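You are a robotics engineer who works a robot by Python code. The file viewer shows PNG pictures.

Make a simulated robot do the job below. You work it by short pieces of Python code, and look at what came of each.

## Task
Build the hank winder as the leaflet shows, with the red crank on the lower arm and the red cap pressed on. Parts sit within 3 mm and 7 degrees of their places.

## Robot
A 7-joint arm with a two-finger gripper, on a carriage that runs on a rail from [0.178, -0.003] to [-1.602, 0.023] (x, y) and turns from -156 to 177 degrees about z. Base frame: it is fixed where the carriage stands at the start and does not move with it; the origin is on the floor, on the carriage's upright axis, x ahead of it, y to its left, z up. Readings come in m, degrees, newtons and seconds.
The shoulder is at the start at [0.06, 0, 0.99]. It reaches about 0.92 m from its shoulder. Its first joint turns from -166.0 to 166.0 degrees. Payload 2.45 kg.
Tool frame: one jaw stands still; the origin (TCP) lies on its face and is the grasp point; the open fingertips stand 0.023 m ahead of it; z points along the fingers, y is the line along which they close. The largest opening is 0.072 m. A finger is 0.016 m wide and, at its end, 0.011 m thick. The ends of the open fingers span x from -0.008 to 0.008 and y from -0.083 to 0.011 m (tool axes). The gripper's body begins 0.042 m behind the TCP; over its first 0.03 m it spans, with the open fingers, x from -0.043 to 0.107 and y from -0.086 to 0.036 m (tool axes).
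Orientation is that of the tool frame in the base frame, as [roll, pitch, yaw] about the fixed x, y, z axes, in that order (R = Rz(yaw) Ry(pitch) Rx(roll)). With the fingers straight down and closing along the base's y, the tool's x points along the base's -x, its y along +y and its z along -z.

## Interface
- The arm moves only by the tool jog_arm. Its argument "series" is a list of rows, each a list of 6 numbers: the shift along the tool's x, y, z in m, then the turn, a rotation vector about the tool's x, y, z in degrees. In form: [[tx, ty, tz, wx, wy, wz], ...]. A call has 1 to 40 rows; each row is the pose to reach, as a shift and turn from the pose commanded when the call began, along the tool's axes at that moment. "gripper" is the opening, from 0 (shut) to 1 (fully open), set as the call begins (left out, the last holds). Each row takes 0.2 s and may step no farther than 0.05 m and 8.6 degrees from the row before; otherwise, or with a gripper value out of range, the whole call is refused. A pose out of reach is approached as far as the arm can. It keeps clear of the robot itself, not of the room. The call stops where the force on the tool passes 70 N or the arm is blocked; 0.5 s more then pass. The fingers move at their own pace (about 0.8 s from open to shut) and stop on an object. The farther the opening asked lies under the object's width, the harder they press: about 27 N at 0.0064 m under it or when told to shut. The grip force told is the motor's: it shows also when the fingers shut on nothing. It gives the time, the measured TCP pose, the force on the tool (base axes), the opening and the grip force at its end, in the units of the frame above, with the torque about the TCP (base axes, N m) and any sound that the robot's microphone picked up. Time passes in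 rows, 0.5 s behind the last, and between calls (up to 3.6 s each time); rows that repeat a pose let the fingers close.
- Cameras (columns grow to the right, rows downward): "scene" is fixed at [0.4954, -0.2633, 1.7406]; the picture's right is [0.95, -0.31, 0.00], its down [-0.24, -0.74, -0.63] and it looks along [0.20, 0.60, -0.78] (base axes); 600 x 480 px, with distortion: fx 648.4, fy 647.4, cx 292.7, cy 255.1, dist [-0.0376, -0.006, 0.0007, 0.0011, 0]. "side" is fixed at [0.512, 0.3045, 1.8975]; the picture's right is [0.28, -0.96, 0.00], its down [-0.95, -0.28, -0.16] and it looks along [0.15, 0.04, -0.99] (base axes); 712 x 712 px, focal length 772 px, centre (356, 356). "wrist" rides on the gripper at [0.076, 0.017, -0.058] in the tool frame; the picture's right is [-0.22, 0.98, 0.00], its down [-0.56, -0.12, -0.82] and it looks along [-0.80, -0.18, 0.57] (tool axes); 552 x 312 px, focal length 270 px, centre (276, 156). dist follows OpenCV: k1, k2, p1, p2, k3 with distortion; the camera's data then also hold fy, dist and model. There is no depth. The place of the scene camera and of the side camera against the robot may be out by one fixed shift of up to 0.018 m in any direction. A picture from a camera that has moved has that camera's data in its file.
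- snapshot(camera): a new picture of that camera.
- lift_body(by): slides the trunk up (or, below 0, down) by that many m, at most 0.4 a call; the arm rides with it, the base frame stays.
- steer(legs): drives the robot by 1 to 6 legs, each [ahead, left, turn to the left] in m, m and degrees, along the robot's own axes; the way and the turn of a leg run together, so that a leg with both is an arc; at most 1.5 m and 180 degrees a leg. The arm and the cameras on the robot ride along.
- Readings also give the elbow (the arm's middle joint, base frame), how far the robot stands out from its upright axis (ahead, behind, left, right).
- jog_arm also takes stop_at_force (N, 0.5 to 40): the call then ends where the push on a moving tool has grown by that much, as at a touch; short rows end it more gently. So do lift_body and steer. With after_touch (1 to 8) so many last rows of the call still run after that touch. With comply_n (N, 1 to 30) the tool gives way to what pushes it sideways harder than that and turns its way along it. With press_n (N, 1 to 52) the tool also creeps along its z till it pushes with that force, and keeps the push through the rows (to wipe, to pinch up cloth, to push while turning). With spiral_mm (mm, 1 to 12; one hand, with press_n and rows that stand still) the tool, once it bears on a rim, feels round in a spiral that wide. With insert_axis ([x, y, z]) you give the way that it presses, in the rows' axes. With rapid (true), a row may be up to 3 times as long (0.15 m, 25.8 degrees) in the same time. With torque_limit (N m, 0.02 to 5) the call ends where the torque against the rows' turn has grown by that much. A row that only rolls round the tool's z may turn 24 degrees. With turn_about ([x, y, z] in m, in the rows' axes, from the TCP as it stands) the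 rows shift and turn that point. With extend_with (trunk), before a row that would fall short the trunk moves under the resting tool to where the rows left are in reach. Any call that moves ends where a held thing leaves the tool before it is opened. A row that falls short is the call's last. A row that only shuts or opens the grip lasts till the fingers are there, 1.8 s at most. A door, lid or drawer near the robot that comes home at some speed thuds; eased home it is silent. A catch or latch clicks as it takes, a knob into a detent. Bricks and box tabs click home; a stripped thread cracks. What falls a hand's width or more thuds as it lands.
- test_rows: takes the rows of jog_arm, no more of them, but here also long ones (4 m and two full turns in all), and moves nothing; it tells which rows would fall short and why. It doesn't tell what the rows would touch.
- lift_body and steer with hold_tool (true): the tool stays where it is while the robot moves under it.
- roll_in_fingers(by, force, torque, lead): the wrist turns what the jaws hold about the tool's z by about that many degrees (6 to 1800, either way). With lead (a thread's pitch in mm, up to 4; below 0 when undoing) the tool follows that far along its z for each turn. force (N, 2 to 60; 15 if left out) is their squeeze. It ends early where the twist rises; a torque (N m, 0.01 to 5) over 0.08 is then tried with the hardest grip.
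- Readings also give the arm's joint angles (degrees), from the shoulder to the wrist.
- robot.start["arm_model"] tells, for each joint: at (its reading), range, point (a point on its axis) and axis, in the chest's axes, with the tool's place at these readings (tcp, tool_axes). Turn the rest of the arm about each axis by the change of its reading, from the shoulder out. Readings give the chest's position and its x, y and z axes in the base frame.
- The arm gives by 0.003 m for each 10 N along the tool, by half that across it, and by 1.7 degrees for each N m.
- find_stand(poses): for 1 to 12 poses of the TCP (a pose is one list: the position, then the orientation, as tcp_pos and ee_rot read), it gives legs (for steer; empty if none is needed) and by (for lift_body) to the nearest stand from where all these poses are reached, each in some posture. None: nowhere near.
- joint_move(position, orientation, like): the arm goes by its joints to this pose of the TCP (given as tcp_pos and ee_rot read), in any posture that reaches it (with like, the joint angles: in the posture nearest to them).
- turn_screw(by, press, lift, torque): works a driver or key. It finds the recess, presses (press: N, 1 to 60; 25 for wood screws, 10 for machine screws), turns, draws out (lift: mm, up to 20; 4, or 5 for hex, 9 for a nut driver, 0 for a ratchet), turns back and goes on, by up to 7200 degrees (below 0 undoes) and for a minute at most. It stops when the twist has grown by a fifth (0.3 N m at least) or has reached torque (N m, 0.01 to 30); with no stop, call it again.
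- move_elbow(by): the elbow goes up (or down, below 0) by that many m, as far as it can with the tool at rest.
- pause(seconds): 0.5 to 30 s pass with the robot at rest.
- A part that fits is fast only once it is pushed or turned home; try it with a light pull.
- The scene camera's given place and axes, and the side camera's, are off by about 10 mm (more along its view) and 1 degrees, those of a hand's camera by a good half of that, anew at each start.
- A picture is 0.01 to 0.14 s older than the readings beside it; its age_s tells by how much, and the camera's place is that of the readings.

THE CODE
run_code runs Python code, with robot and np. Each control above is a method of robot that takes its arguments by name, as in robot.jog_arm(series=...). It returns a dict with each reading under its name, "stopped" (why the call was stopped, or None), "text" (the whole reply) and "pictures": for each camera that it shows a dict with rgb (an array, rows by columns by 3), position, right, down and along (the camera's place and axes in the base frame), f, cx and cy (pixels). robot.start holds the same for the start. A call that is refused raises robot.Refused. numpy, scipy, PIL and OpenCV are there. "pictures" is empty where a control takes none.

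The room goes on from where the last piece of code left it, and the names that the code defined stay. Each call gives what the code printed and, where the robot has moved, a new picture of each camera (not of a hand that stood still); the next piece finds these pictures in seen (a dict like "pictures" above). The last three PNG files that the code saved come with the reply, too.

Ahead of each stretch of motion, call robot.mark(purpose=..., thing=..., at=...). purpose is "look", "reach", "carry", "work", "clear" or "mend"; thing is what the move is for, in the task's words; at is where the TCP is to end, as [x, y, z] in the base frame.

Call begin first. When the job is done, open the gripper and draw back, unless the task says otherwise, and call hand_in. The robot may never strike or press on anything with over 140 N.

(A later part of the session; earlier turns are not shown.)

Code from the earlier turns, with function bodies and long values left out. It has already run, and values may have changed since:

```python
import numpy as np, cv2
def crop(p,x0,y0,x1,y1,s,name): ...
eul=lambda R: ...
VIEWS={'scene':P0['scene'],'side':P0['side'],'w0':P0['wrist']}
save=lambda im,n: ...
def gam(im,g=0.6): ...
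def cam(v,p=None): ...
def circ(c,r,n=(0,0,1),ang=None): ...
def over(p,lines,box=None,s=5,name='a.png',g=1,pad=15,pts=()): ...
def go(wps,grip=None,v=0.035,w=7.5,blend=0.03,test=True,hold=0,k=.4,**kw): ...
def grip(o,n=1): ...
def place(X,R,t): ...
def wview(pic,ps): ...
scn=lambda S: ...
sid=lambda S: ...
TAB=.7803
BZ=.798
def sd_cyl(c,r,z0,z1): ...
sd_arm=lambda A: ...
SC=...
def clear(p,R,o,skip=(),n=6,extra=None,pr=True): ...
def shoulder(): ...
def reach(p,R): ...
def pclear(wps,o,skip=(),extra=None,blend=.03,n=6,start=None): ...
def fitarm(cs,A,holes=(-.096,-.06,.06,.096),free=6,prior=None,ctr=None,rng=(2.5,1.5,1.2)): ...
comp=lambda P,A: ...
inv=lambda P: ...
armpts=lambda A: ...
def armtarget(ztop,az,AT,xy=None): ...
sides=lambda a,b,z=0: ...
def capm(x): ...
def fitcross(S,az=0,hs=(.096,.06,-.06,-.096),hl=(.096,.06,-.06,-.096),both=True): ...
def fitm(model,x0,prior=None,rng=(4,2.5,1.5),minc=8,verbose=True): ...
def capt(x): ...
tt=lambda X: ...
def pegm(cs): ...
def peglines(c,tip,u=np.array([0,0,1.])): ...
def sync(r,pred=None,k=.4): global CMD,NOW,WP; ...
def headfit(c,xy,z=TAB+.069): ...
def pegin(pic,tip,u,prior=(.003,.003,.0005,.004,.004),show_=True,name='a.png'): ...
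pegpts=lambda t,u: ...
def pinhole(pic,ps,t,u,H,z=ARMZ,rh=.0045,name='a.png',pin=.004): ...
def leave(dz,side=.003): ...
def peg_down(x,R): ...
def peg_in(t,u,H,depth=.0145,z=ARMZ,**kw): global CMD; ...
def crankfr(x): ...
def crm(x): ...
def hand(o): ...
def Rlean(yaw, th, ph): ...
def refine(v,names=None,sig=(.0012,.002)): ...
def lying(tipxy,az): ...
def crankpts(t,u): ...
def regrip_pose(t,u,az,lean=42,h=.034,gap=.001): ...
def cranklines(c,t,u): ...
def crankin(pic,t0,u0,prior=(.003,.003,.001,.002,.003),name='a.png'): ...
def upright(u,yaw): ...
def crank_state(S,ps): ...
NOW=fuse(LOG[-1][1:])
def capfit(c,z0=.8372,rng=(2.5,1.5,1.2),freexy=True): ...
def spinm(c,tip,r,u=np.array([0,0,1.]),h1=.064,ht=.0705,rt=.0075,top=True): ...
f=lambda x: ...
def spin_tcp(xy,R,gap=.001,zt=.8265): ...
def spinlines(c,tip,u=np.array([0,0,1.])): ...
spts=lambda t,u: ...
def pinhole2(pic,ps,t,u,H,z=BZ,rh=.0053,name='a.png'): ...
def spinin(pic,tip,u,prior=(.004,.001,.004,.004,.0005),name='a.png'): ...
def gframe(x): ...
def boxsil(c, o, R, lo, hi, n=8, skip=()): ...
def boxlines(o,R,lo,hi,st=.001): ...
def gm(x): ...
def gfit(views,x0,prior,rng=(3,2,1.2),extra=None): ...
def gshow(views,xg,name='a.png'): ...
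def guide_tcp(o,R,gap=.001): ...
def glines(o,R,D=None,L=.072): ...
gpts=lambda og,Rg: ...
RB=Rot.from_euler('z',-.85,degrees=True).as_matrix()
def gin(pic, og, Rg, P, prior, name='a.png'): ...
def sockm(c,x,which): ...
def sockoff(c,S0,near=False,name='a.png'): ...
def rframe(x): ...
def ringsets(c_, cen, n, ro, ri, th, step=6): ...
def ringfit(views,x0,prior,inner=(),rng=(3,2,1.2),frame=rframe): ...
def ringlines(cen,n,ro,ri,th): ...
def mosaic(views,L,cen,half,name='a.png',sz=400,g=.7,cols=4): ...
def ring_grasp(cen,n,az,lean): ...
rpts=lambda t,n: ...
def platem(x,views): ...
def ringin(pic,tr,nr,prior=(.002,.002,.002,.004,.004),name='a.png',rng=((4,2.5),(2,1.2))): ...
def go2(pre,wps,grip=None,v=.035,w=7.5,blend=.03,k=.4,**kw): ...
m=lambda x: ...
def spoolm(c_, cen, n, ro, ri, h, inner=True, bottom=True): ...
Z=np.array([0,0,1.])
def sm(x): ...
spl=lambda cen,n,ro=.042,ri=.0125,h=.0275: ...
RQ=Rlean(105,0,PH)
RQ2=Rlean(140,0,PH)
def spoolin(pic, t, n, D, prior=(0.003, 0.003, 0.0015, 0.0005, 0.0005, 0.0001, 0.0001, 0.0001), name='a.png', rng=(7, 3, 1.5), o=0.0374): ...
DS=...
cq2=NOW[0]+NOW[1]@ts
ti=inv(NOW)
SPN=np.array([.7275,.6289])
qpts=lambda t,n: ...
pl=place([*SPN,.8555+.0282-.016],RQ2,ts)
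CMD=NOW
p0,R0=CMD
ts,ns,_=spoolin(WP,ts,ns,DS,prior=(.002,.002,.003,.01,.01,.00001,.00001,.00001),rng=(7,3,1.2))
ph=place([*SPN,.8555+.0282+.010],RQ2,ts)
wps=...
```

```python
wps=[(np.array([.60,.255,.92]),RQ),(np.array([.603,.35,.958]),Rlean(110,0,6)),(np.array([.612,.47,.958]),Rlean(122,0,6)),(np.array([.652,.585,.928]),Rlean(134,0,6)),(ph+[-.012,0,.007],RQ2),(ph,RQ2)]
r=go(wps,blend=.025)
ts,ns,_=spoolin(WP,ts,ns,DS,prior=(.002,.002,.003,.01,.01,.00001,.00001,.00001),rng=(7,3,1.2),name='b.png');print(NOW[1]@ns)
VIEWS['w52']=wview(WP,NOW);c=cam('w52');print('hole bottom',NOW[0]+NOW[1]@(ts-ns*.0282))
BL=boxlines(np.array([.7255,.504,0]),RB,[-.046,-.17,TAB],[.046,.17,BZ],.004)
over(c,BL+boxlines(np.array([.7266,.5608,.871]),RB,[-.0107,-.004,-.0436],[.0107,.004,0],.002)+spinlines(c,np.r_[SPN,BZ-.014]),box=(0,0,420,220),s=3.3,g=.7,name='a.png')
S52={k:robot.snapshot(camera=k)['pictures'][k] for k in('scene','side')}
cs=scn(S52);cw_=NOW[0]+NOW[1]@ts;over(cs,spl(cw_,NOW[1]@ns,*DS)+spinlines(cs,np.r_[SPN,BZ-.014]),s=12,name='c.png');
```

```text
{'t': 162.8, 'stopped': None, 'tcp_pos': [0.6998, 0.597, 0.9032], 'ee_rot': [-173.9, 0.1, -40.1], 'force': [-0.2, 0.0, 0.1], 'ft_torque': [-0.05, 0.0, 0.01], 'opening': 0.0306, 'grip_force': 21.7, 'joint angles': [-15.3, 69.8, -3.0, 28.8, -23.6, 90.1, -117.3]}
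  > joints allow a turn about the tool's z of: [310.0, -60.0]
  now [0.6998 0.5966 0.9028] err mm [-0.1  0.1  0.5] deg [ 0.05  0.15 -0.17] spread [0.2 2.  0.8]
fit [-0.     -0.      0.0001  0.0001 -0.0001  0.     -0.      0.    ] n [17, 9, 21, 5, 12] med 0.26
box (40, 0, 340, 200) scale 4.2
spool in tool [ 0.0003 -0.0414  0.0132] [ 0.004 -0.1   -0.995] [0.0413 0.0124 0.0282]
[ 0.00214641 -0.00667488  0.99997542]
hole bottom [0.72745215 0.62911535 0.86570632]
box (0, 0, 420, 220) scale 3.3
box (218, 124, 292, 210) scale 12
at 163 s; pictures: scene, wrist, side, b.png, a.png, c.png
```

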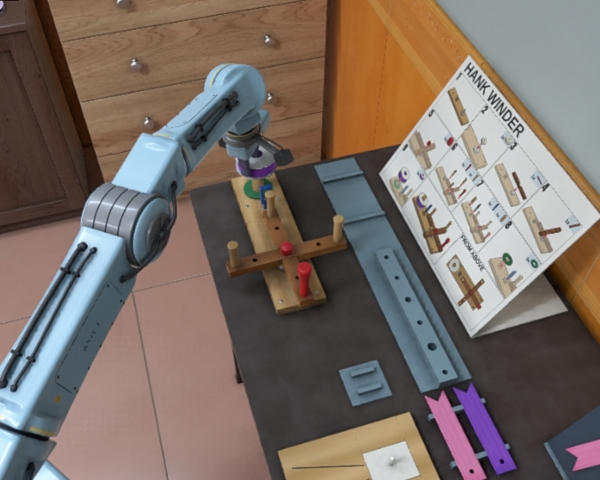

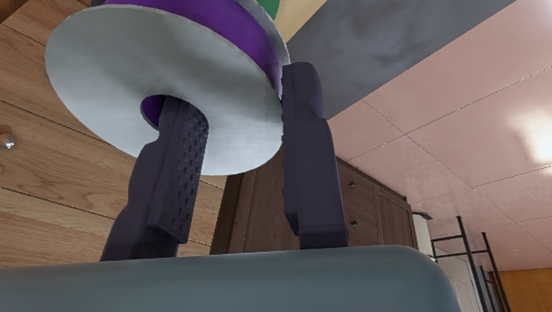

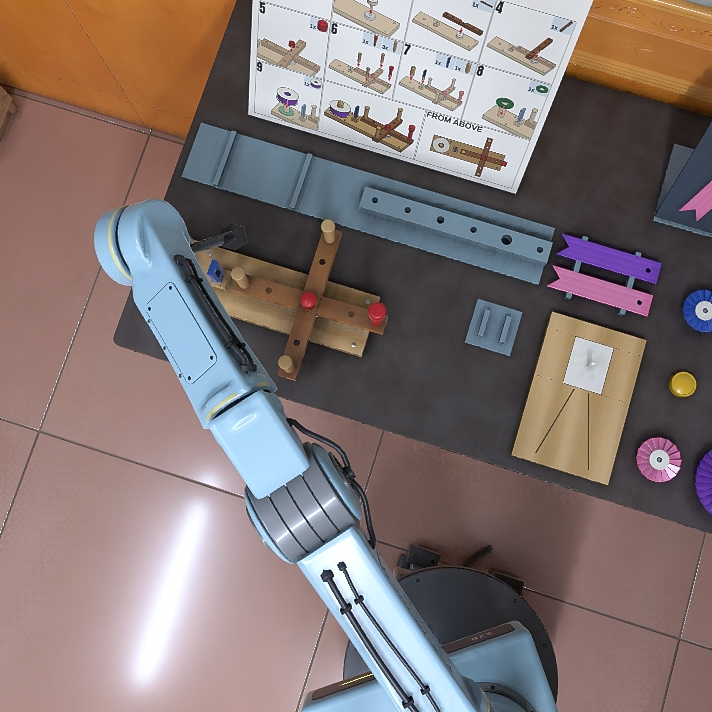

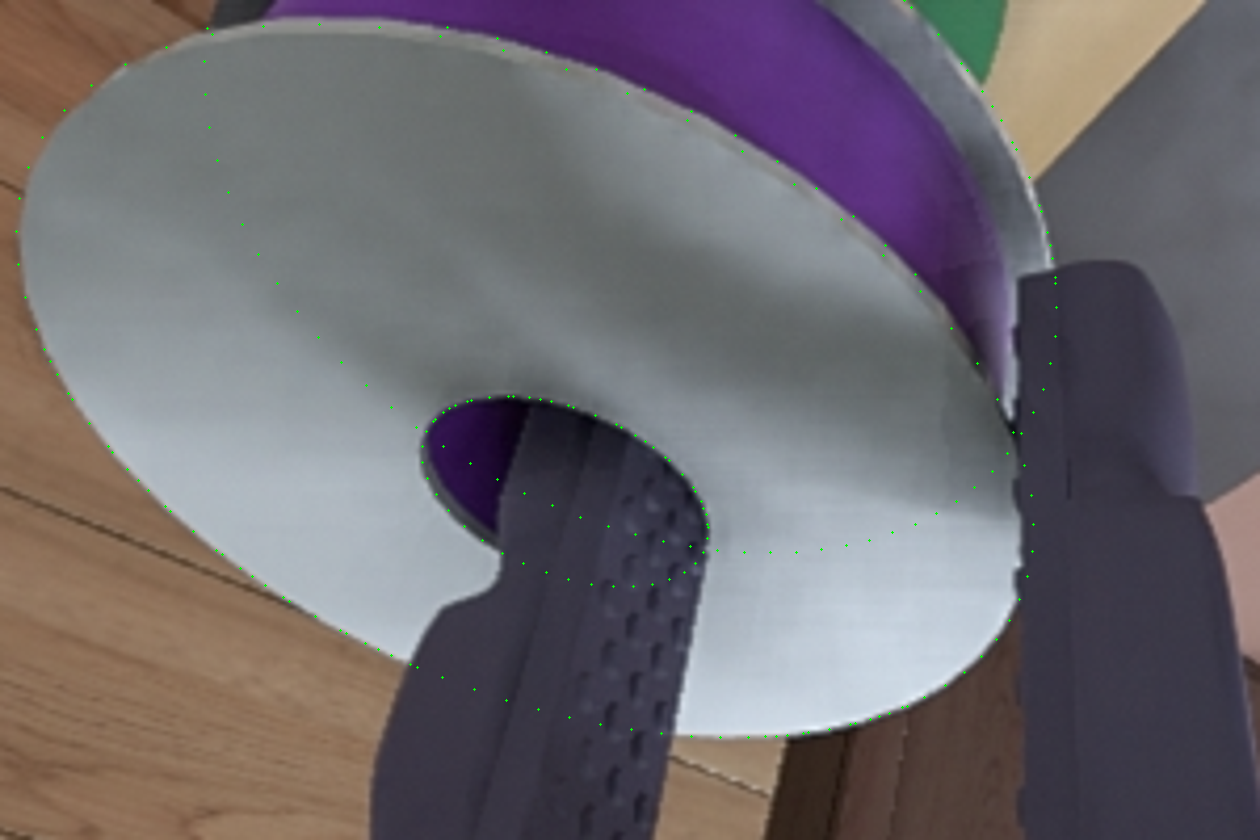

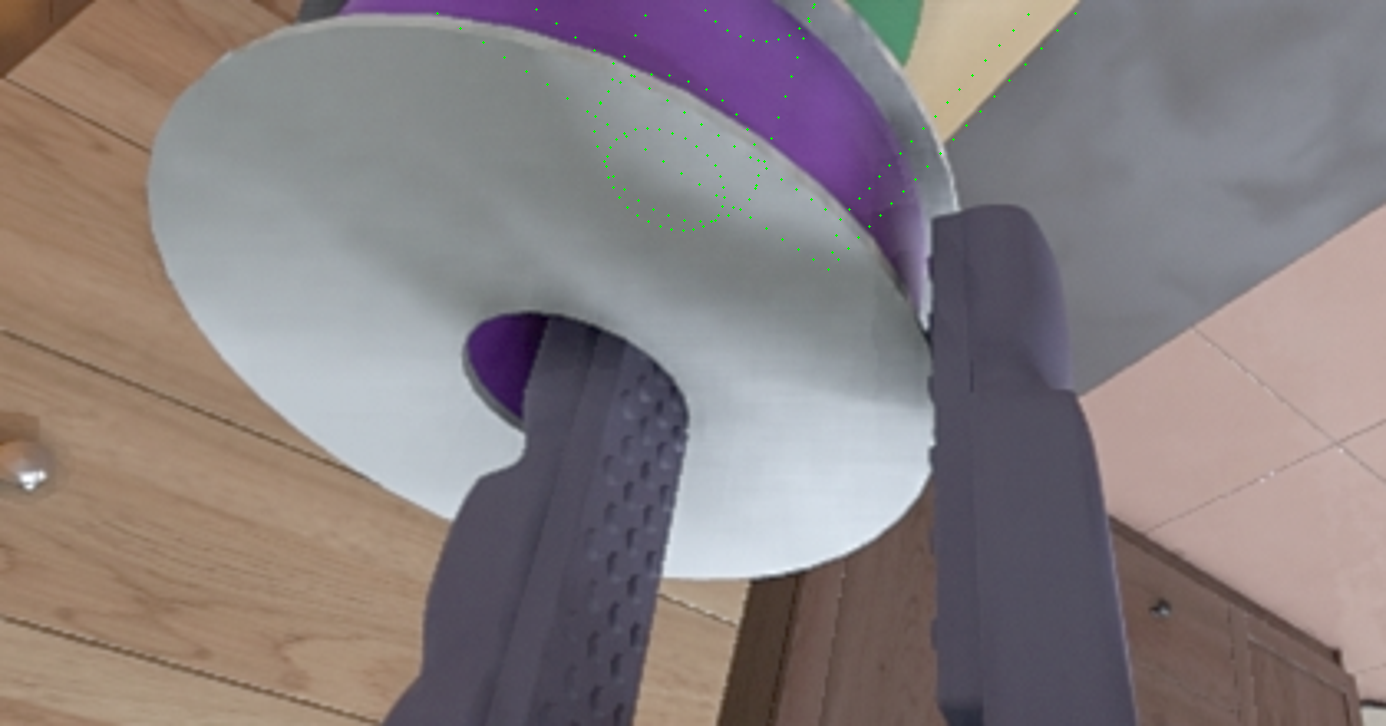

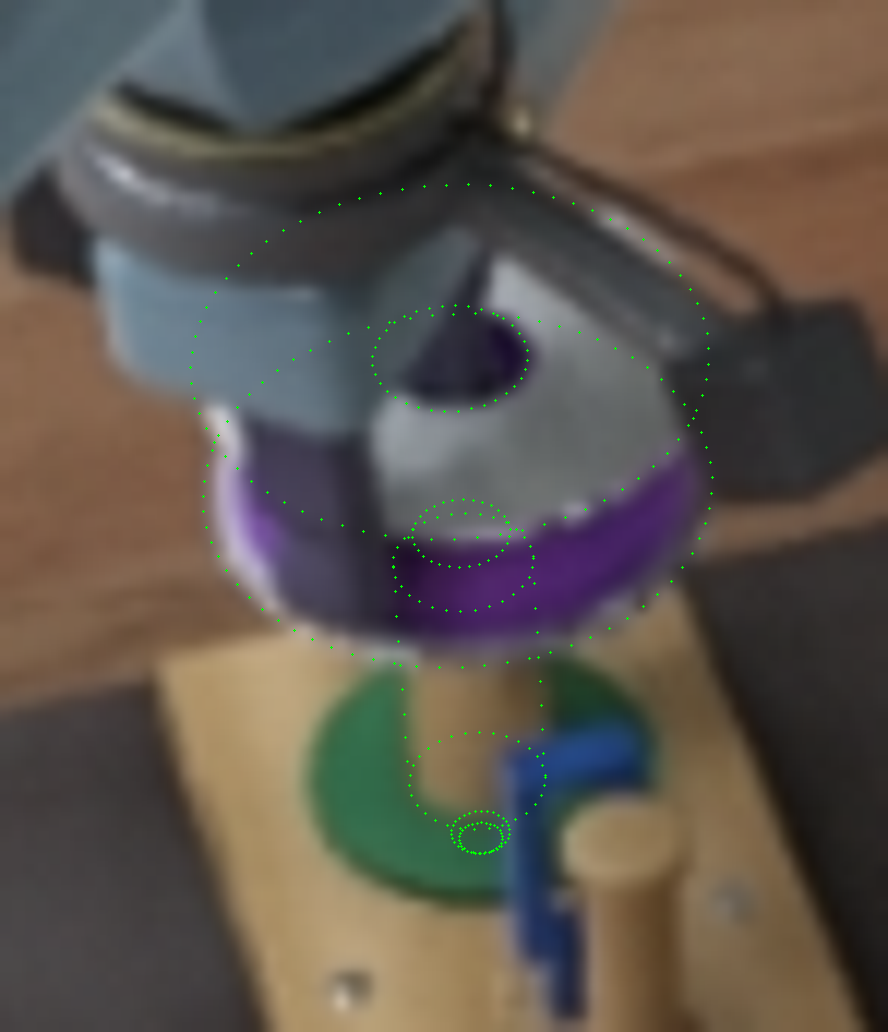

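```python
CMD=NOW;p0,R0=CMD
r=go([(p0+[0.0003,0,-.025],R0)],v=.005,stop_at_force=3)
ts,ns,_=spoolin(WP,ts,ns,DS,prior=(.002,.002,.003,.01,.01,.00001,.00001,.00001),rng=(7,3,1.2),name='b.png');print(NOW[1]@ns)
print('hole bottom',NOW[0]+NOW[1]@(ts-ns*.0282))
```

```text
{'t': 164.6, 'stopped': None, 'tcp_pos': [0.6997, 0.5976, 0.8775], 'ee_rot': [-174.1, 0.2, -40.4], 'force': [-0.5, 0.7, -0.1], 'ft_torque': [0.01, 0.02, 0.0], 'opening': 0.0306, 'grip_force': 21.5, 'joint angles': [-15.2, 70.0, -2.2, 32.7, -22.2, 84.7, -115.1]}
  > joints allow a turn about the tool's z of: [310.0, -60.0]
  now [0.6999 0.5964 0.8777] err mm [-0.5 -0.5 -0.1] deg [ 0.04  0.09 -0.22] spread [2.2 3.2 0.9]
fit [ 0.0001  0.0001 -0.0001 -0.0001  0.      0.     -0.      0.    ] n [17, 9, 21, 4, 12] med 0.28
box (40, 0, 340, 200) scale 4.2
spool in tool [ 0.0004 -0.0413  0.0131] [ 0.003 -0.1   -0.995] [0.0413 0.0124 0.0282]
[ 0.00251354 -0.00601167  0.99997877]
hole bottom [0.72761063 0.62870034 0.84075612]
at 165 s; pictures: scene, wrist, side, b.png
```

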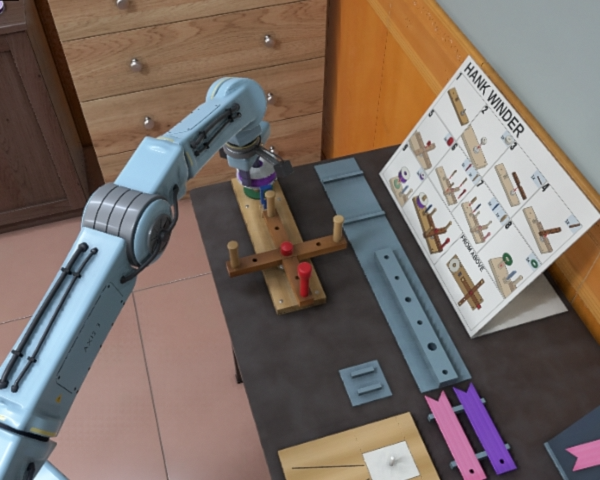

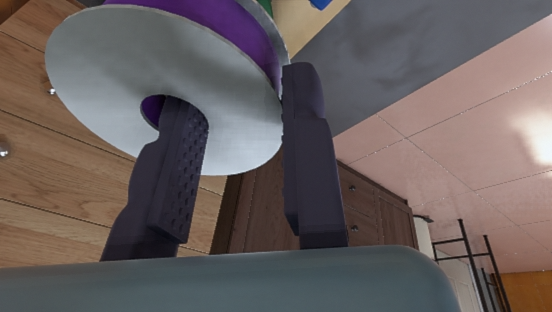

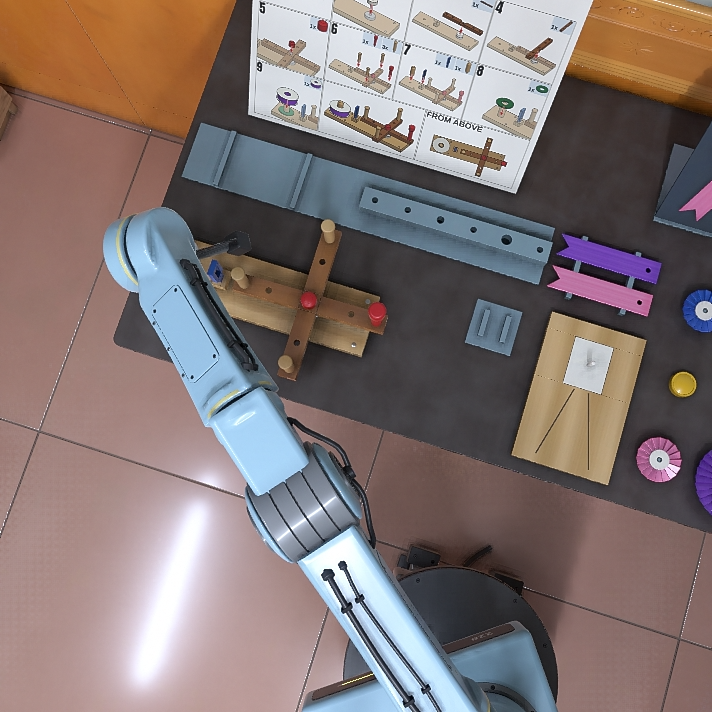

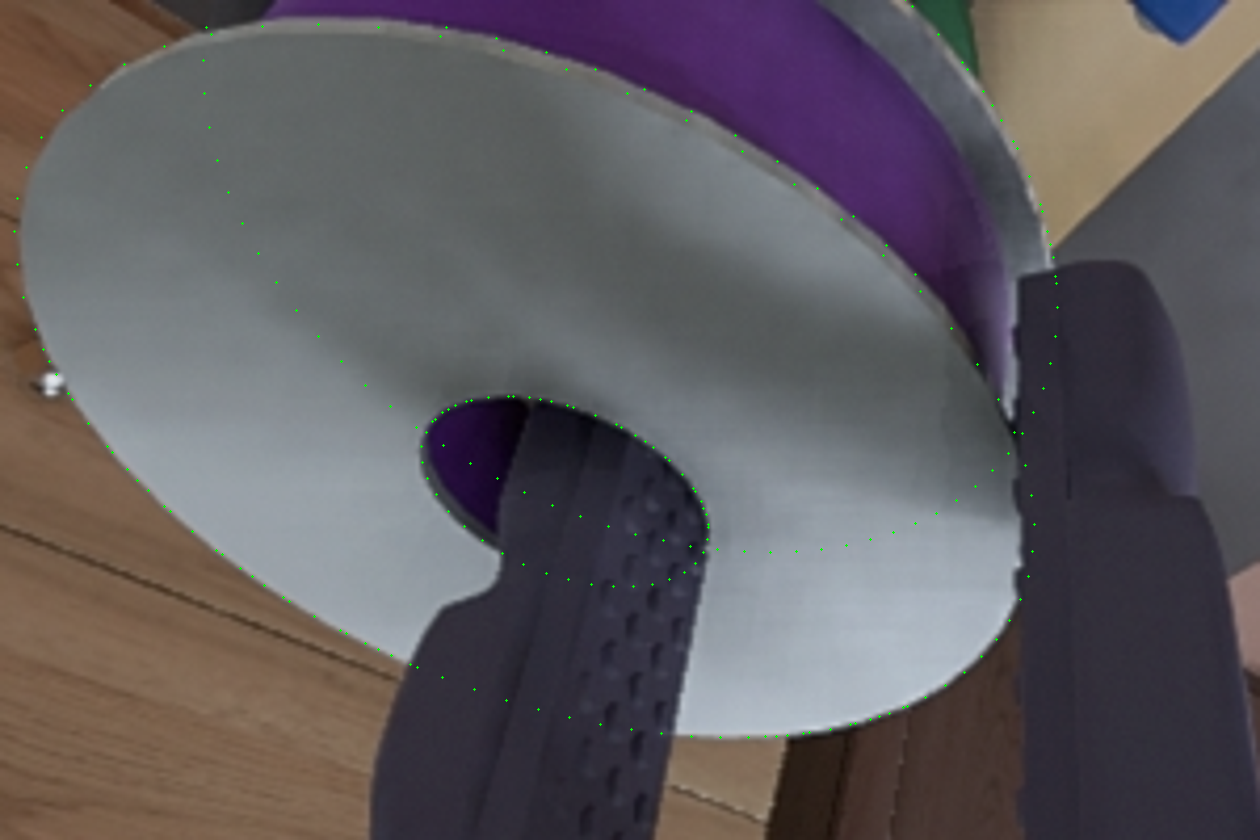

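```python
robot.mark(purpose='clear',thing='spool',at=(NOW[0]+[-.02,-.02,.07]).tolist())
p0,R0=CMD
r=go([(p0+R0[:,1]*[1,1,0]*.0025,R0)],grip=.0372,k=.5,hold=1)
VIEWS['w53']=wview(WP,NOW);c=cam('w53')
over(c,spl(np.r_[SPN,BZ+.004+.0282],Z,*DS)+spinlines(c,np.r_[SPN,BZ-.014]),box=(60,0,340,160),s=4.5,g=.9);
```

```text
{'t': 165.2, 'stopped': None, 'tcp_pos': [0.6983, 0.5943, 0.8763], 'ee_rot': [-174.1, 0.3, -39.8], 'force': [0.2, 0.3, 0.1], 'ft_torque': [-0.02, 0.01, 0.01], 'opening': 0.0375, 'grip_force': 0.0, 'joint angles': [-15.1, 69.5, -2.0, 33.8, -22.0, 84.0, -115.3]}
  > joints allow a turn about the tool's z of: [310.0, -60.0]
  now [0.6984 0.5944 0.8774] err mm [ 0.1 -0.2 -0.7] deg [-0.02  0.11  0.4 ] spread [1.5 1.5 2.1]
box (60, 0, 340, 160) scale 4.5
at 165 s; pictures: scene, wrist, side, a.png
```

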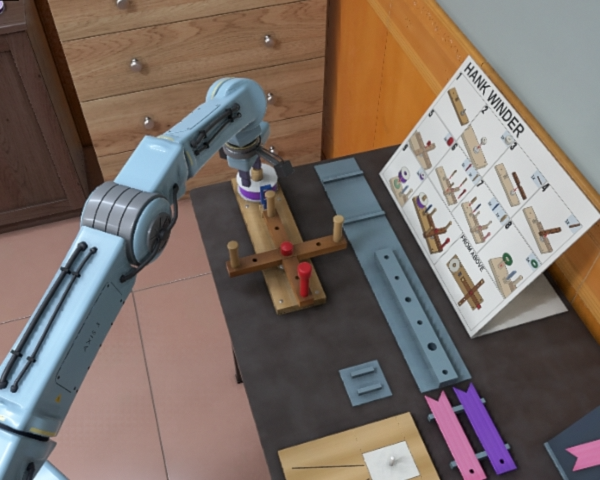

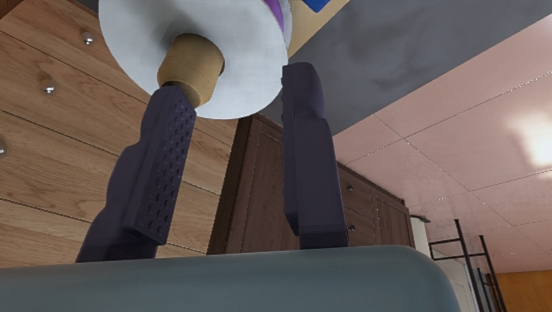

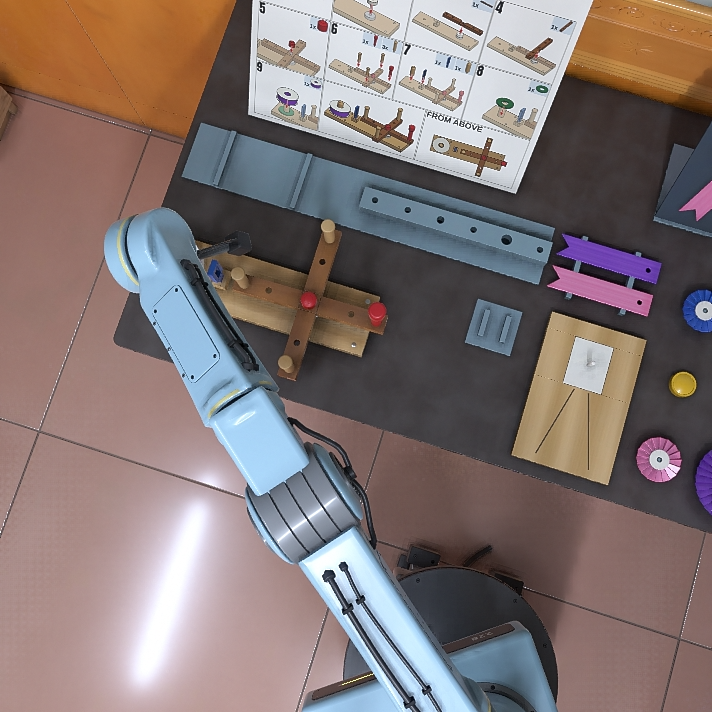

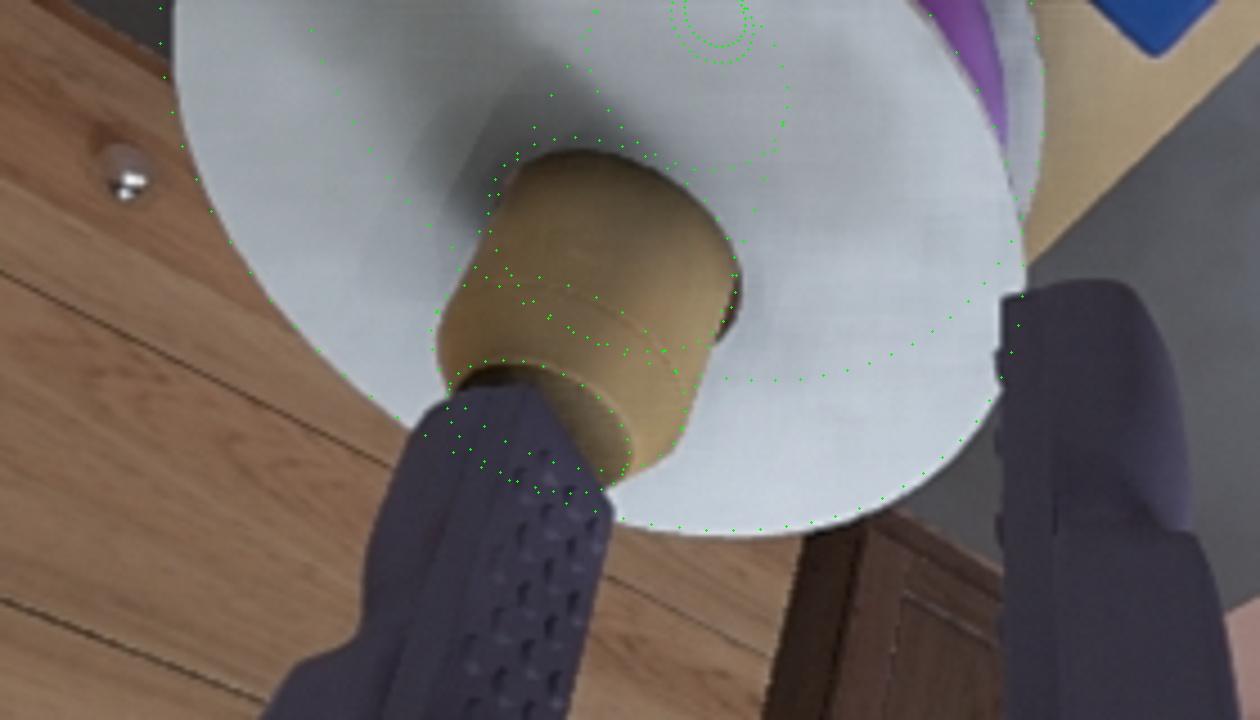

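```python
SC['spoolon']=sd_cyl(SPN,.042,BZ,.8305)
p0,R0=CMD
wps=[(p0+[-.004,-.003,.025],R0),(np.array([.645,.56,.955]),Rlean(135,0,5)),(np.array([.50,.40,1.0]),Rlean(115,0,0))]
pclear(wps,.072,blend=.02,n=6)
robot.mark(purpose='clear',thing='hank winder',at=[.5,.4,1.0])
r=go(wps,blend=.02,v=.04,grip=.072)
SF={k:robot.snapshot(camera=k)['pictures'][k] for k in('scene','side')}
crop(SF['side'],125,205,405,390,5,'a.png');crop(SF['scene'],210,155,360,320,7,'b.png')
```

```text
path: reach 0.7205 [(19.7, 'mov', 'spin'), (24.4, 'fix', 'guide'), (28.4, 'fix', 'spoolon'), (32.3, 'fix', 'spin'), (35.4, 'cam', 'peg1'), (35.8, 'mov', 'spoolon')]
{'t': 167.7, 'stopped': None, 'tcp_pos': [0.5002, 0.399, 0.9999], 'ee_rot': [-179.7, 0.2, -64.8], 'force': [0.7, 0.1, -0.3], 'ft_torque': [-0.01, 0.03, 0.02], 'opening': 0.0715, 'grip_force': 0.1, 'joint angles': [-25.8, 21.2, -10.3, 107.7, -11.2, 59.7, -82.8]}
  > joints allow a turn about the tool's z of: [360.0, -130.0]
  now [0.5001 0.3987 1.0002] err mm [ 0.1 -1.6  0.4] deg [ 0.34 -0.21  0.17] spread [0.3 1.5 1.5]
at 168 s; pictures: scene, wrist, side, a.png, b.png
```

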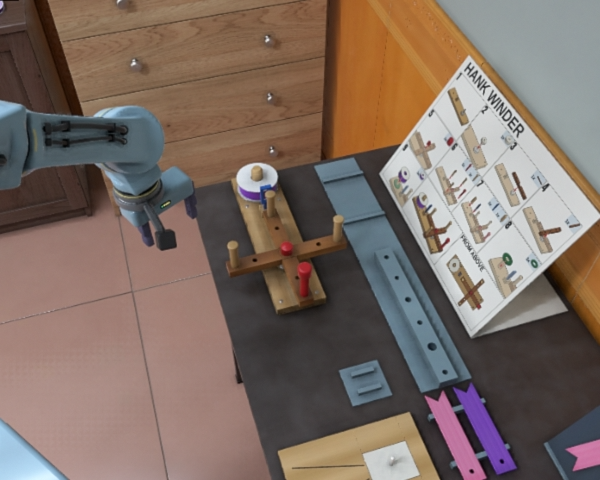

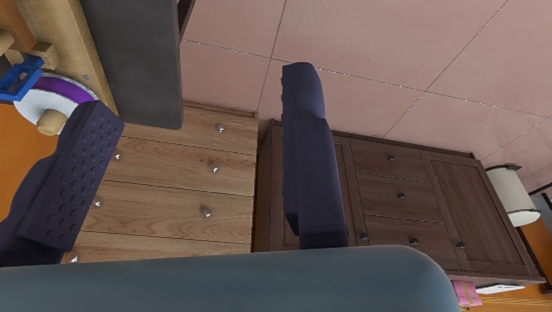

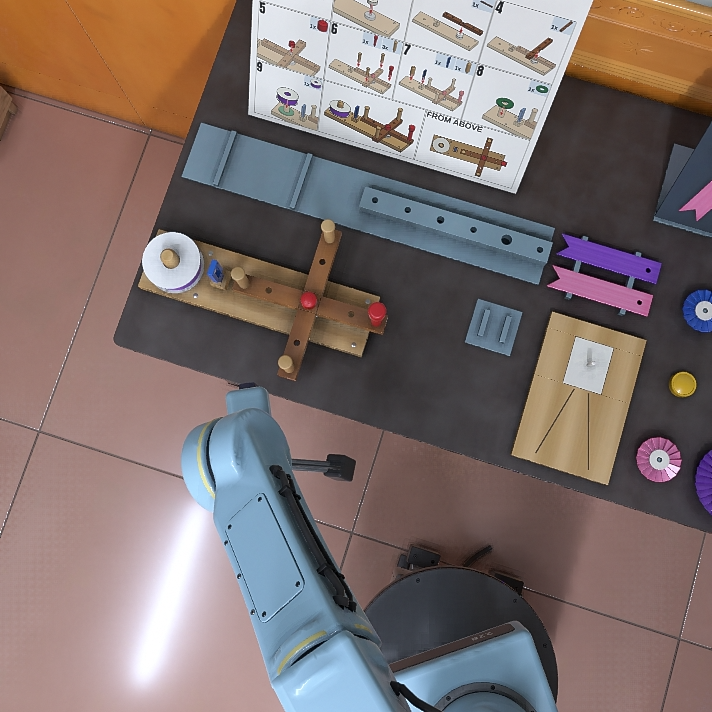

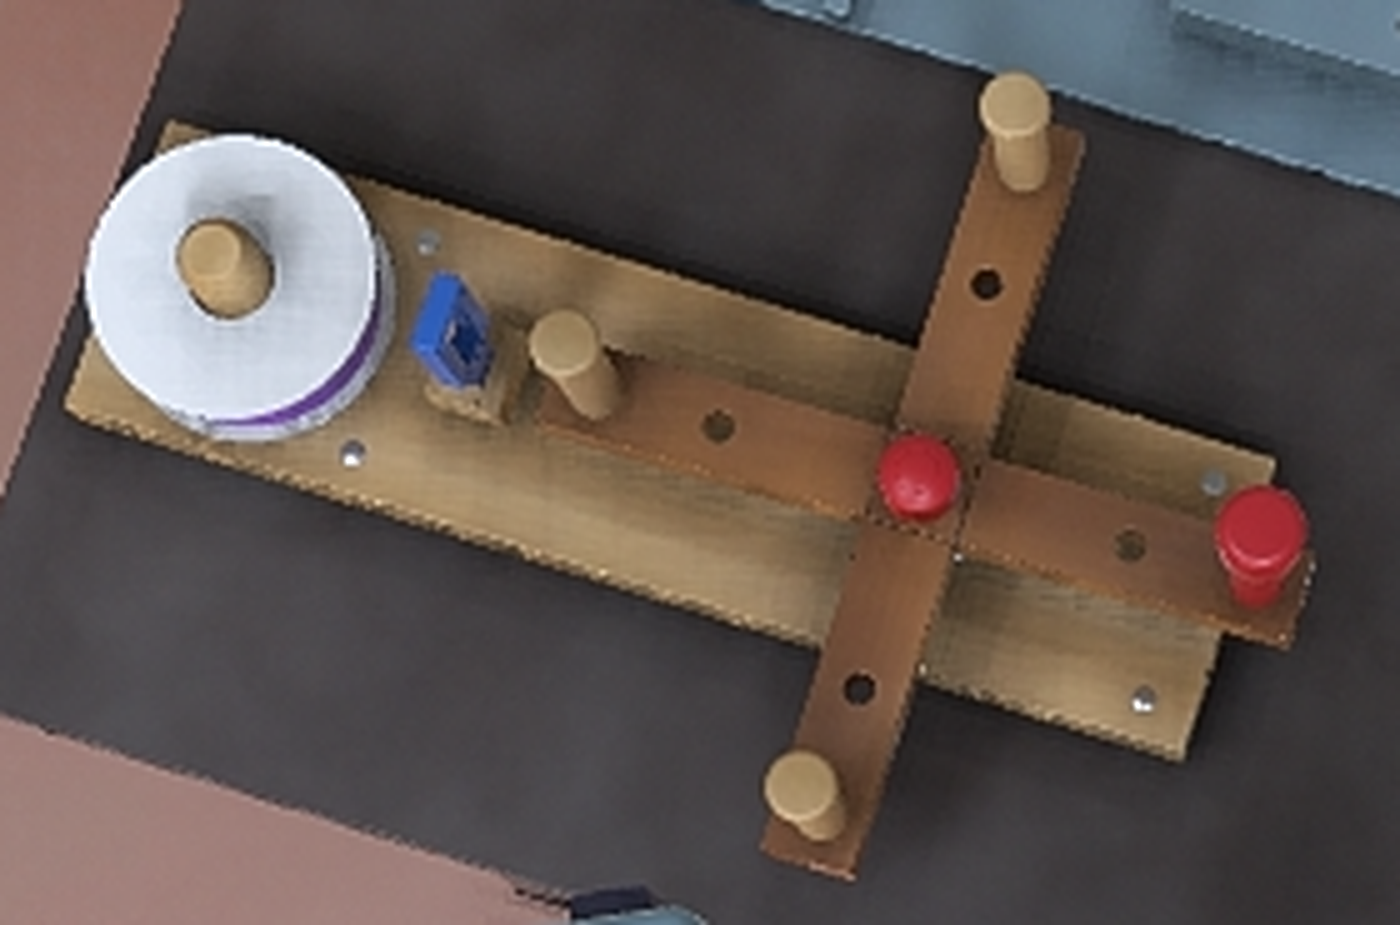

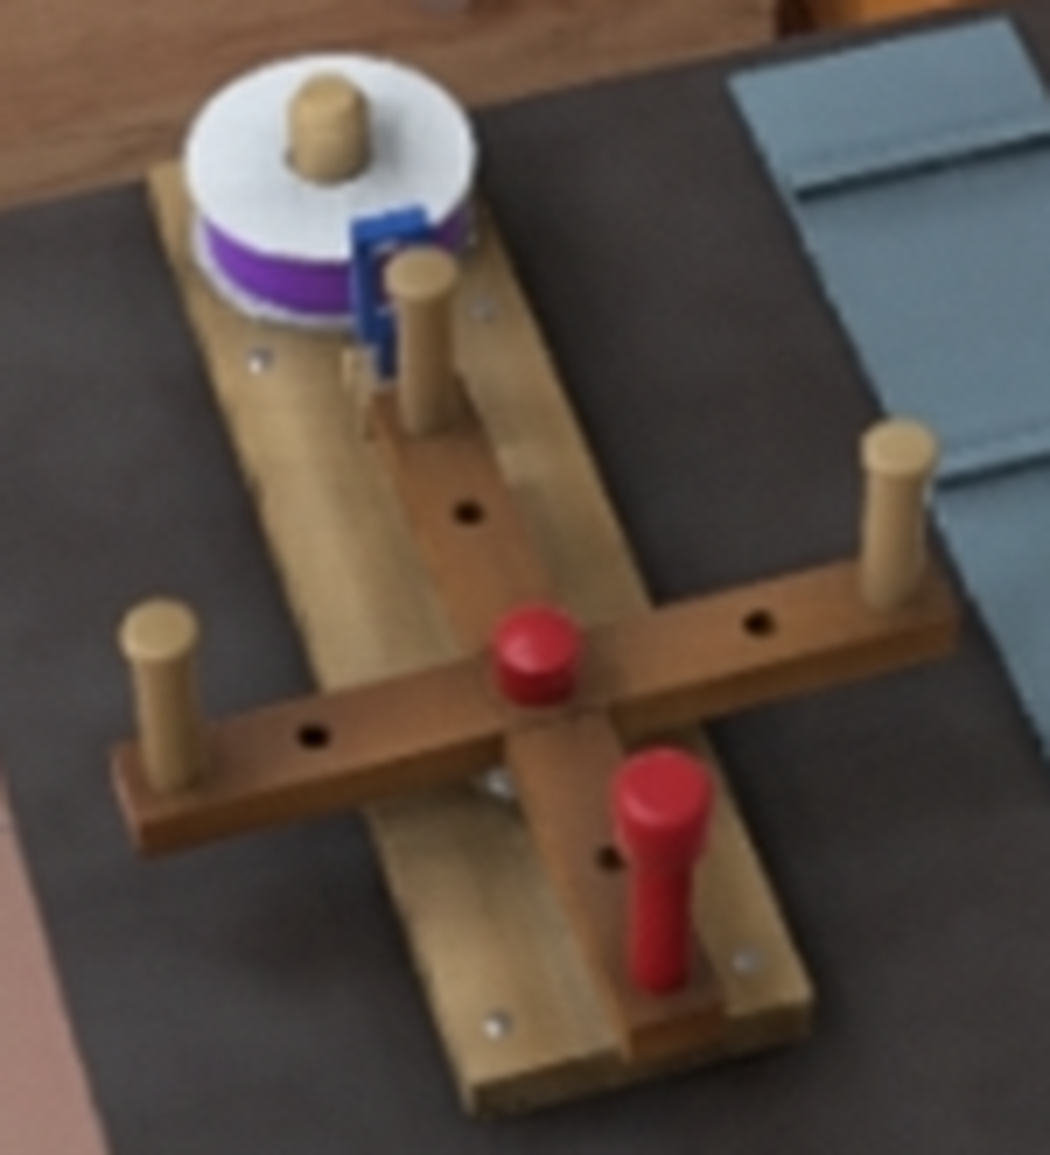

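```python
UA,LA=fitcross(SF,hs=(.06,-.06),hl=(.06,-.06),both=True)
cs,cd=scn(SF),sid(SF)
def topfit(X,r,hh):
    def m(x):
        o=[(cd,circ(x[:3],r,ang=np.degrees(np.arctan2(*(cd['position'][:2]-X[:2])[::-1]))+180+np.r_[-100:101:10]))]
        an=np.degrees(np.arctan2(*(cs['position'][:2]-X[:2])[::-1]));return o+[(cs,circ(x[:3],r,ang=an+180+np.r_[-90:91:10]))]
    return fitm(m,X,prior=[.004]*3,rng=(2.5,1.5,1.2),verbose=False,minc=5)
for n,A,h,r_,z in(('peg far',LA,.096,.0094,.8906),('peg +x',UA,.096,.0094,.8906),('peg -x',UA,-.096,.0094,.8906),('crank',LA,-.096,.012,.910)):
    X=np.r_[(A[0]+A[1]@[h,0,0])[:2],z];x=topfit(X,r_,0);print(n,x.round(4),'top off its hole mm',((x-X)*1e3).round(1))
x=topfit(np.r_[SPN,.8302],.0413,0);print('spool top',x.round(4))
x=topfit(np.r_[SPN,.8555],.008,0);print('spindle top',x.round(4))
x_,_=capfit(cs,z0=.8361)
xg3=gfit([cd,cs],np.array([.7266,.5608,.871,0,0,-.0015,.0107,.0039,.0436]),[.003,.003,.003,.004,.004,.006,.0001,.0001,.0001]);print('guide',gframe(xg3)[0].round(4),np.round(eul(gframe(xg3)[1]),1))
a=robot.start['pictures']['side']['rgb'];b=SF['side']['rgb']
save(np.hstack([a[:560],b[:560]]),'a.png')
VIEWS['w54']=wview(WP,NOW);crop(gam(WP['rgb'],.8),0,0,140,150,7,'b.png')
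```

```text
fit [-0.0003 -0.0005 -0.0005 -0.0004  0.0001  0.    ] n [18, 18, 18, 18] med 0.45
fit [-0.0005 -0.0008 -0.0003 -0.0004  0.0001  0.0004] n [18, 18, 18, 15] med 0.53
upper [0.7249 0.4245 0.8351] [-0.2   0.07  0.01] lower [0.7247 0.4242 0.8353] [ 0.05  0.23 90.22]
peg far [0.7234 0.5196 0.8917] top off its hole mm [-1.  -0.6  1.1]
peg +x [0.82   0.4247 0.8903] top off its hole mm [-0.9  0.2 -0.3]
peg -x [0.6283 0.4243 0.8913] top off its hole mm [-0.5 -0.2  0.7]
crank [0.7246 0.3281 0.9077] top off its hole mm [-0.5 -0.1 -2.3]
spool top [0.7274 0.6292 0.8313]
spindle top [0.729  0.632  0.8525]
fit [0.7245 0.4252 0.8354] n [10, 5, 15, 15] med 0.77
fit [ 0.7268  0.5613  0.8686  0.0084 -0.0051 -0.0037  0.0106  0.0038  0.0436] n [7, 3, 14, 14, 7, 3, 14, 6] med 0.3
guide [0.7268 0.5613 0.8686] [ 4.9 -2.8 -2.2]
at 168 s; pictures: a.png, b.png
```

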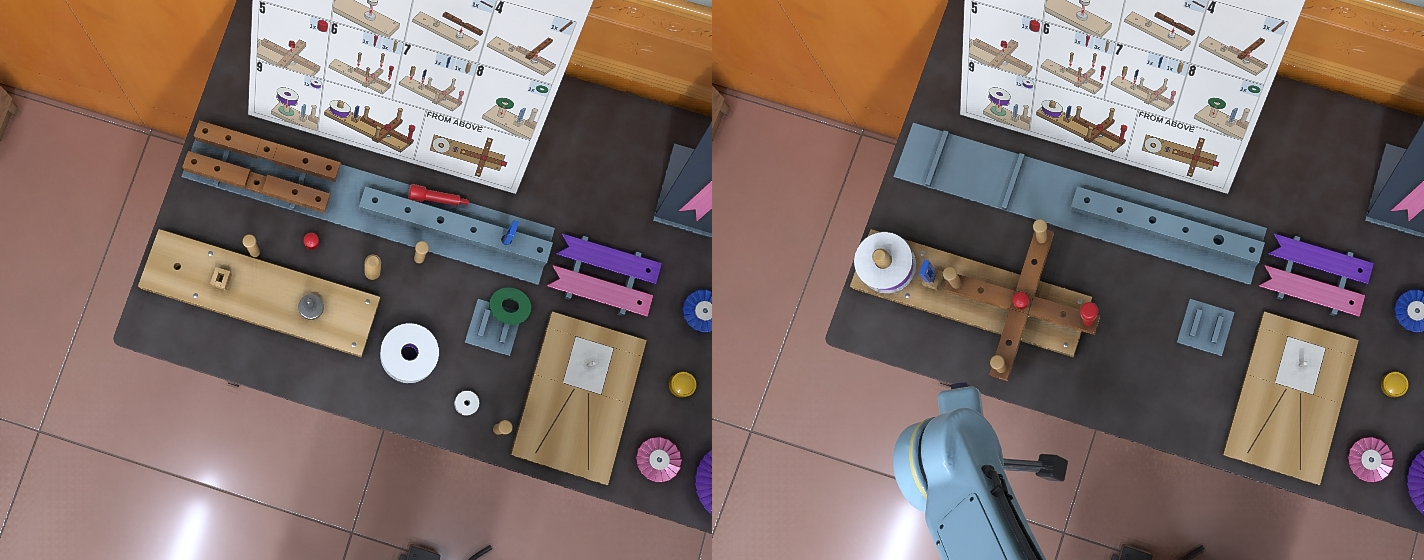

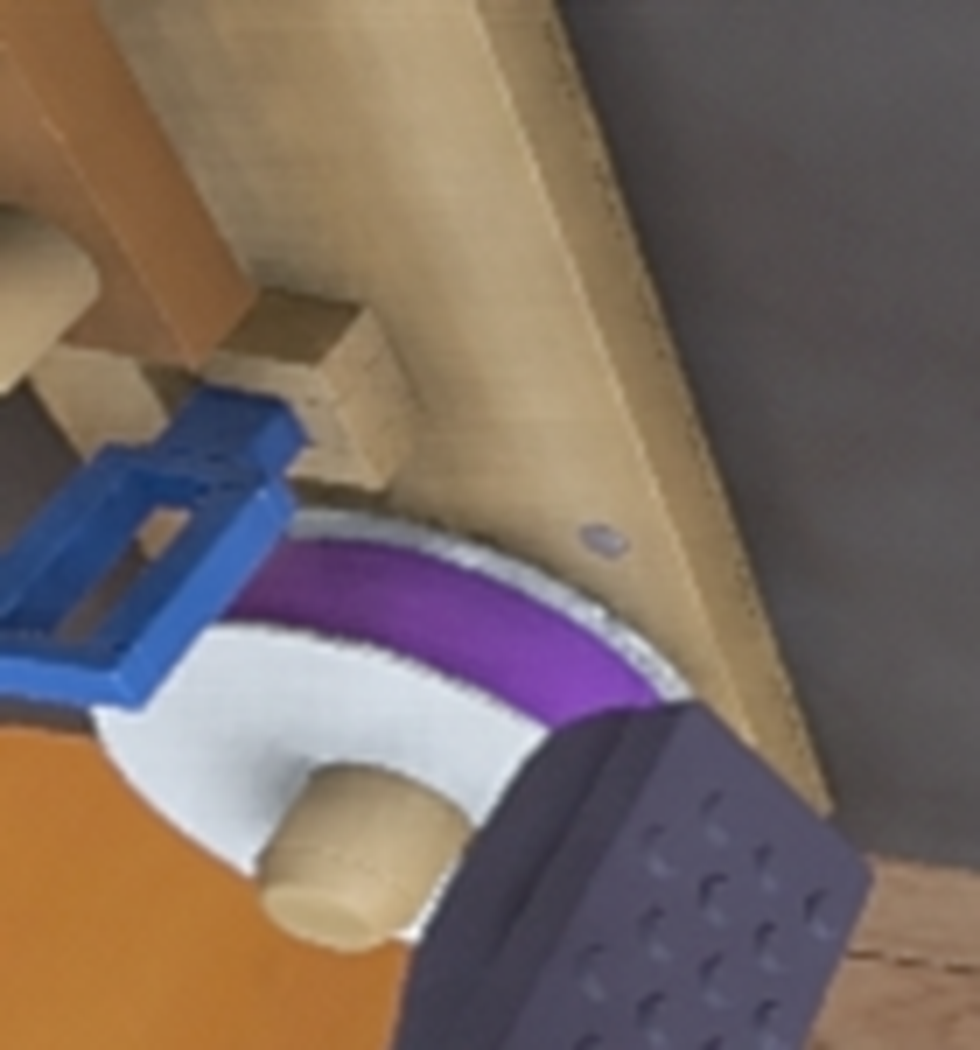

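```python
c=cam('w54');xg0=np.array([.7266,.5608,.870,0,0,-.0015,.0107,.0039,.0436])
o,R=gframe(xg0)
mosaic([c,cd,cs],glines(o,R,xg0[6:9],.056)+spinlines(c,np.r_[SPN,BZ-.014])[3:5]+spl(np.r_[SPN,.8305],Z,*DS)[:2],np.array([.727,.585,.84]),.06,sz=650,cols=3,g=.8)
xg4=gfit([cd,c],xg0,[.003,.003,.002,.004,.004,.002,.0001,.0001,.0001]);print('guide',gframe(xg4)[0].round(4),np.round(eul(gframe(xg4)[1]),1))
```

```text
fit [ 0.7266  0.561   0.869  -0.0007  0.0011 -0.0011  0.0107  0.0039  0.0436] n [7, 3, 14, 14, 5, 0, 14, 8] med 0.35
guide [0.7266 0.561  0.869 ] [-0.4  0.6 -0.6]
at 168 s; pictures: a.png
```

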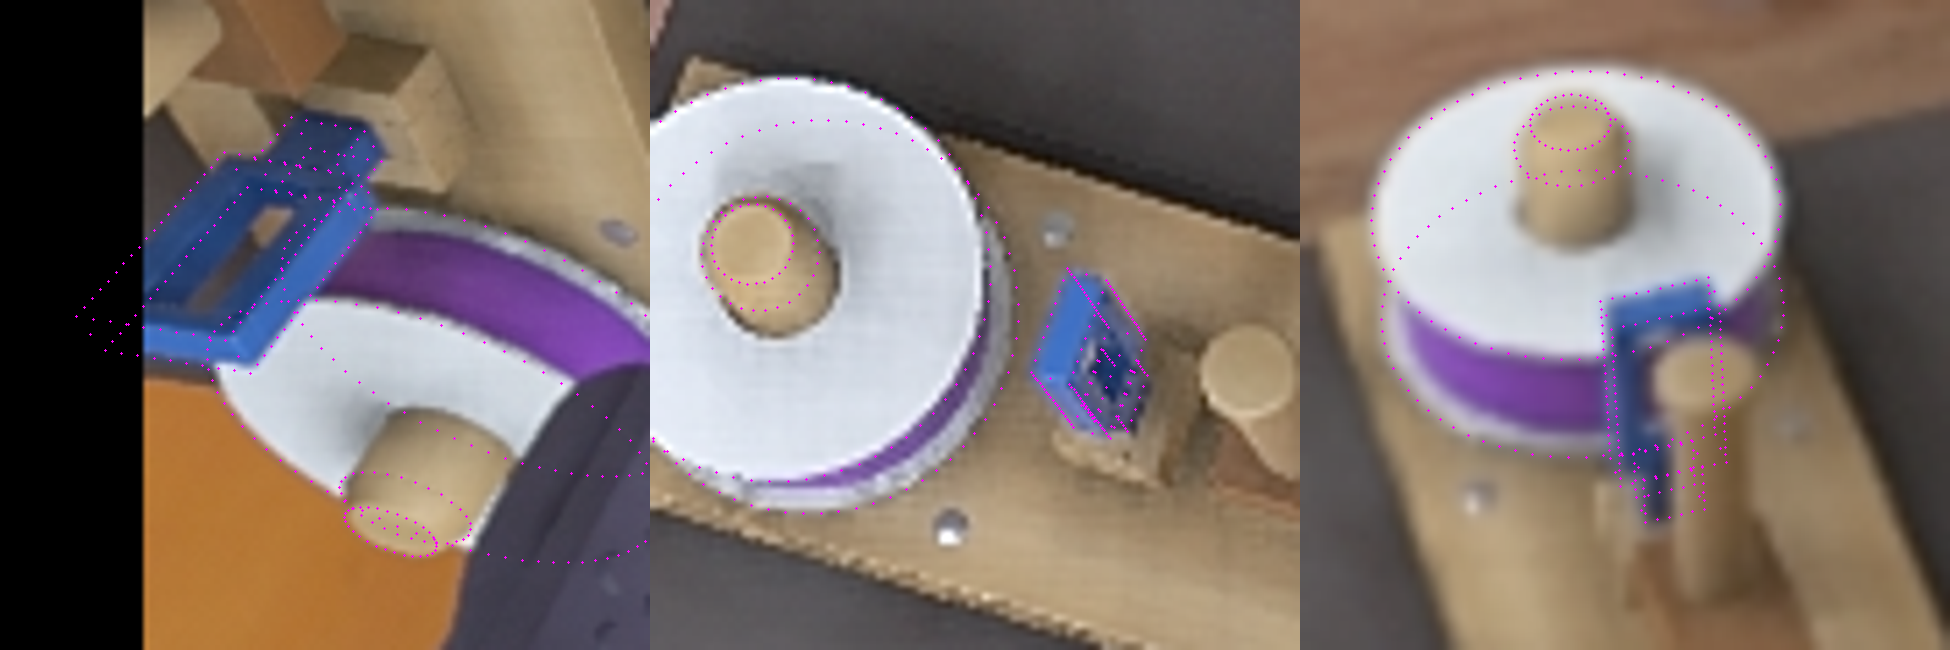

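Request:
hand_in()

```text
Handed in.
```

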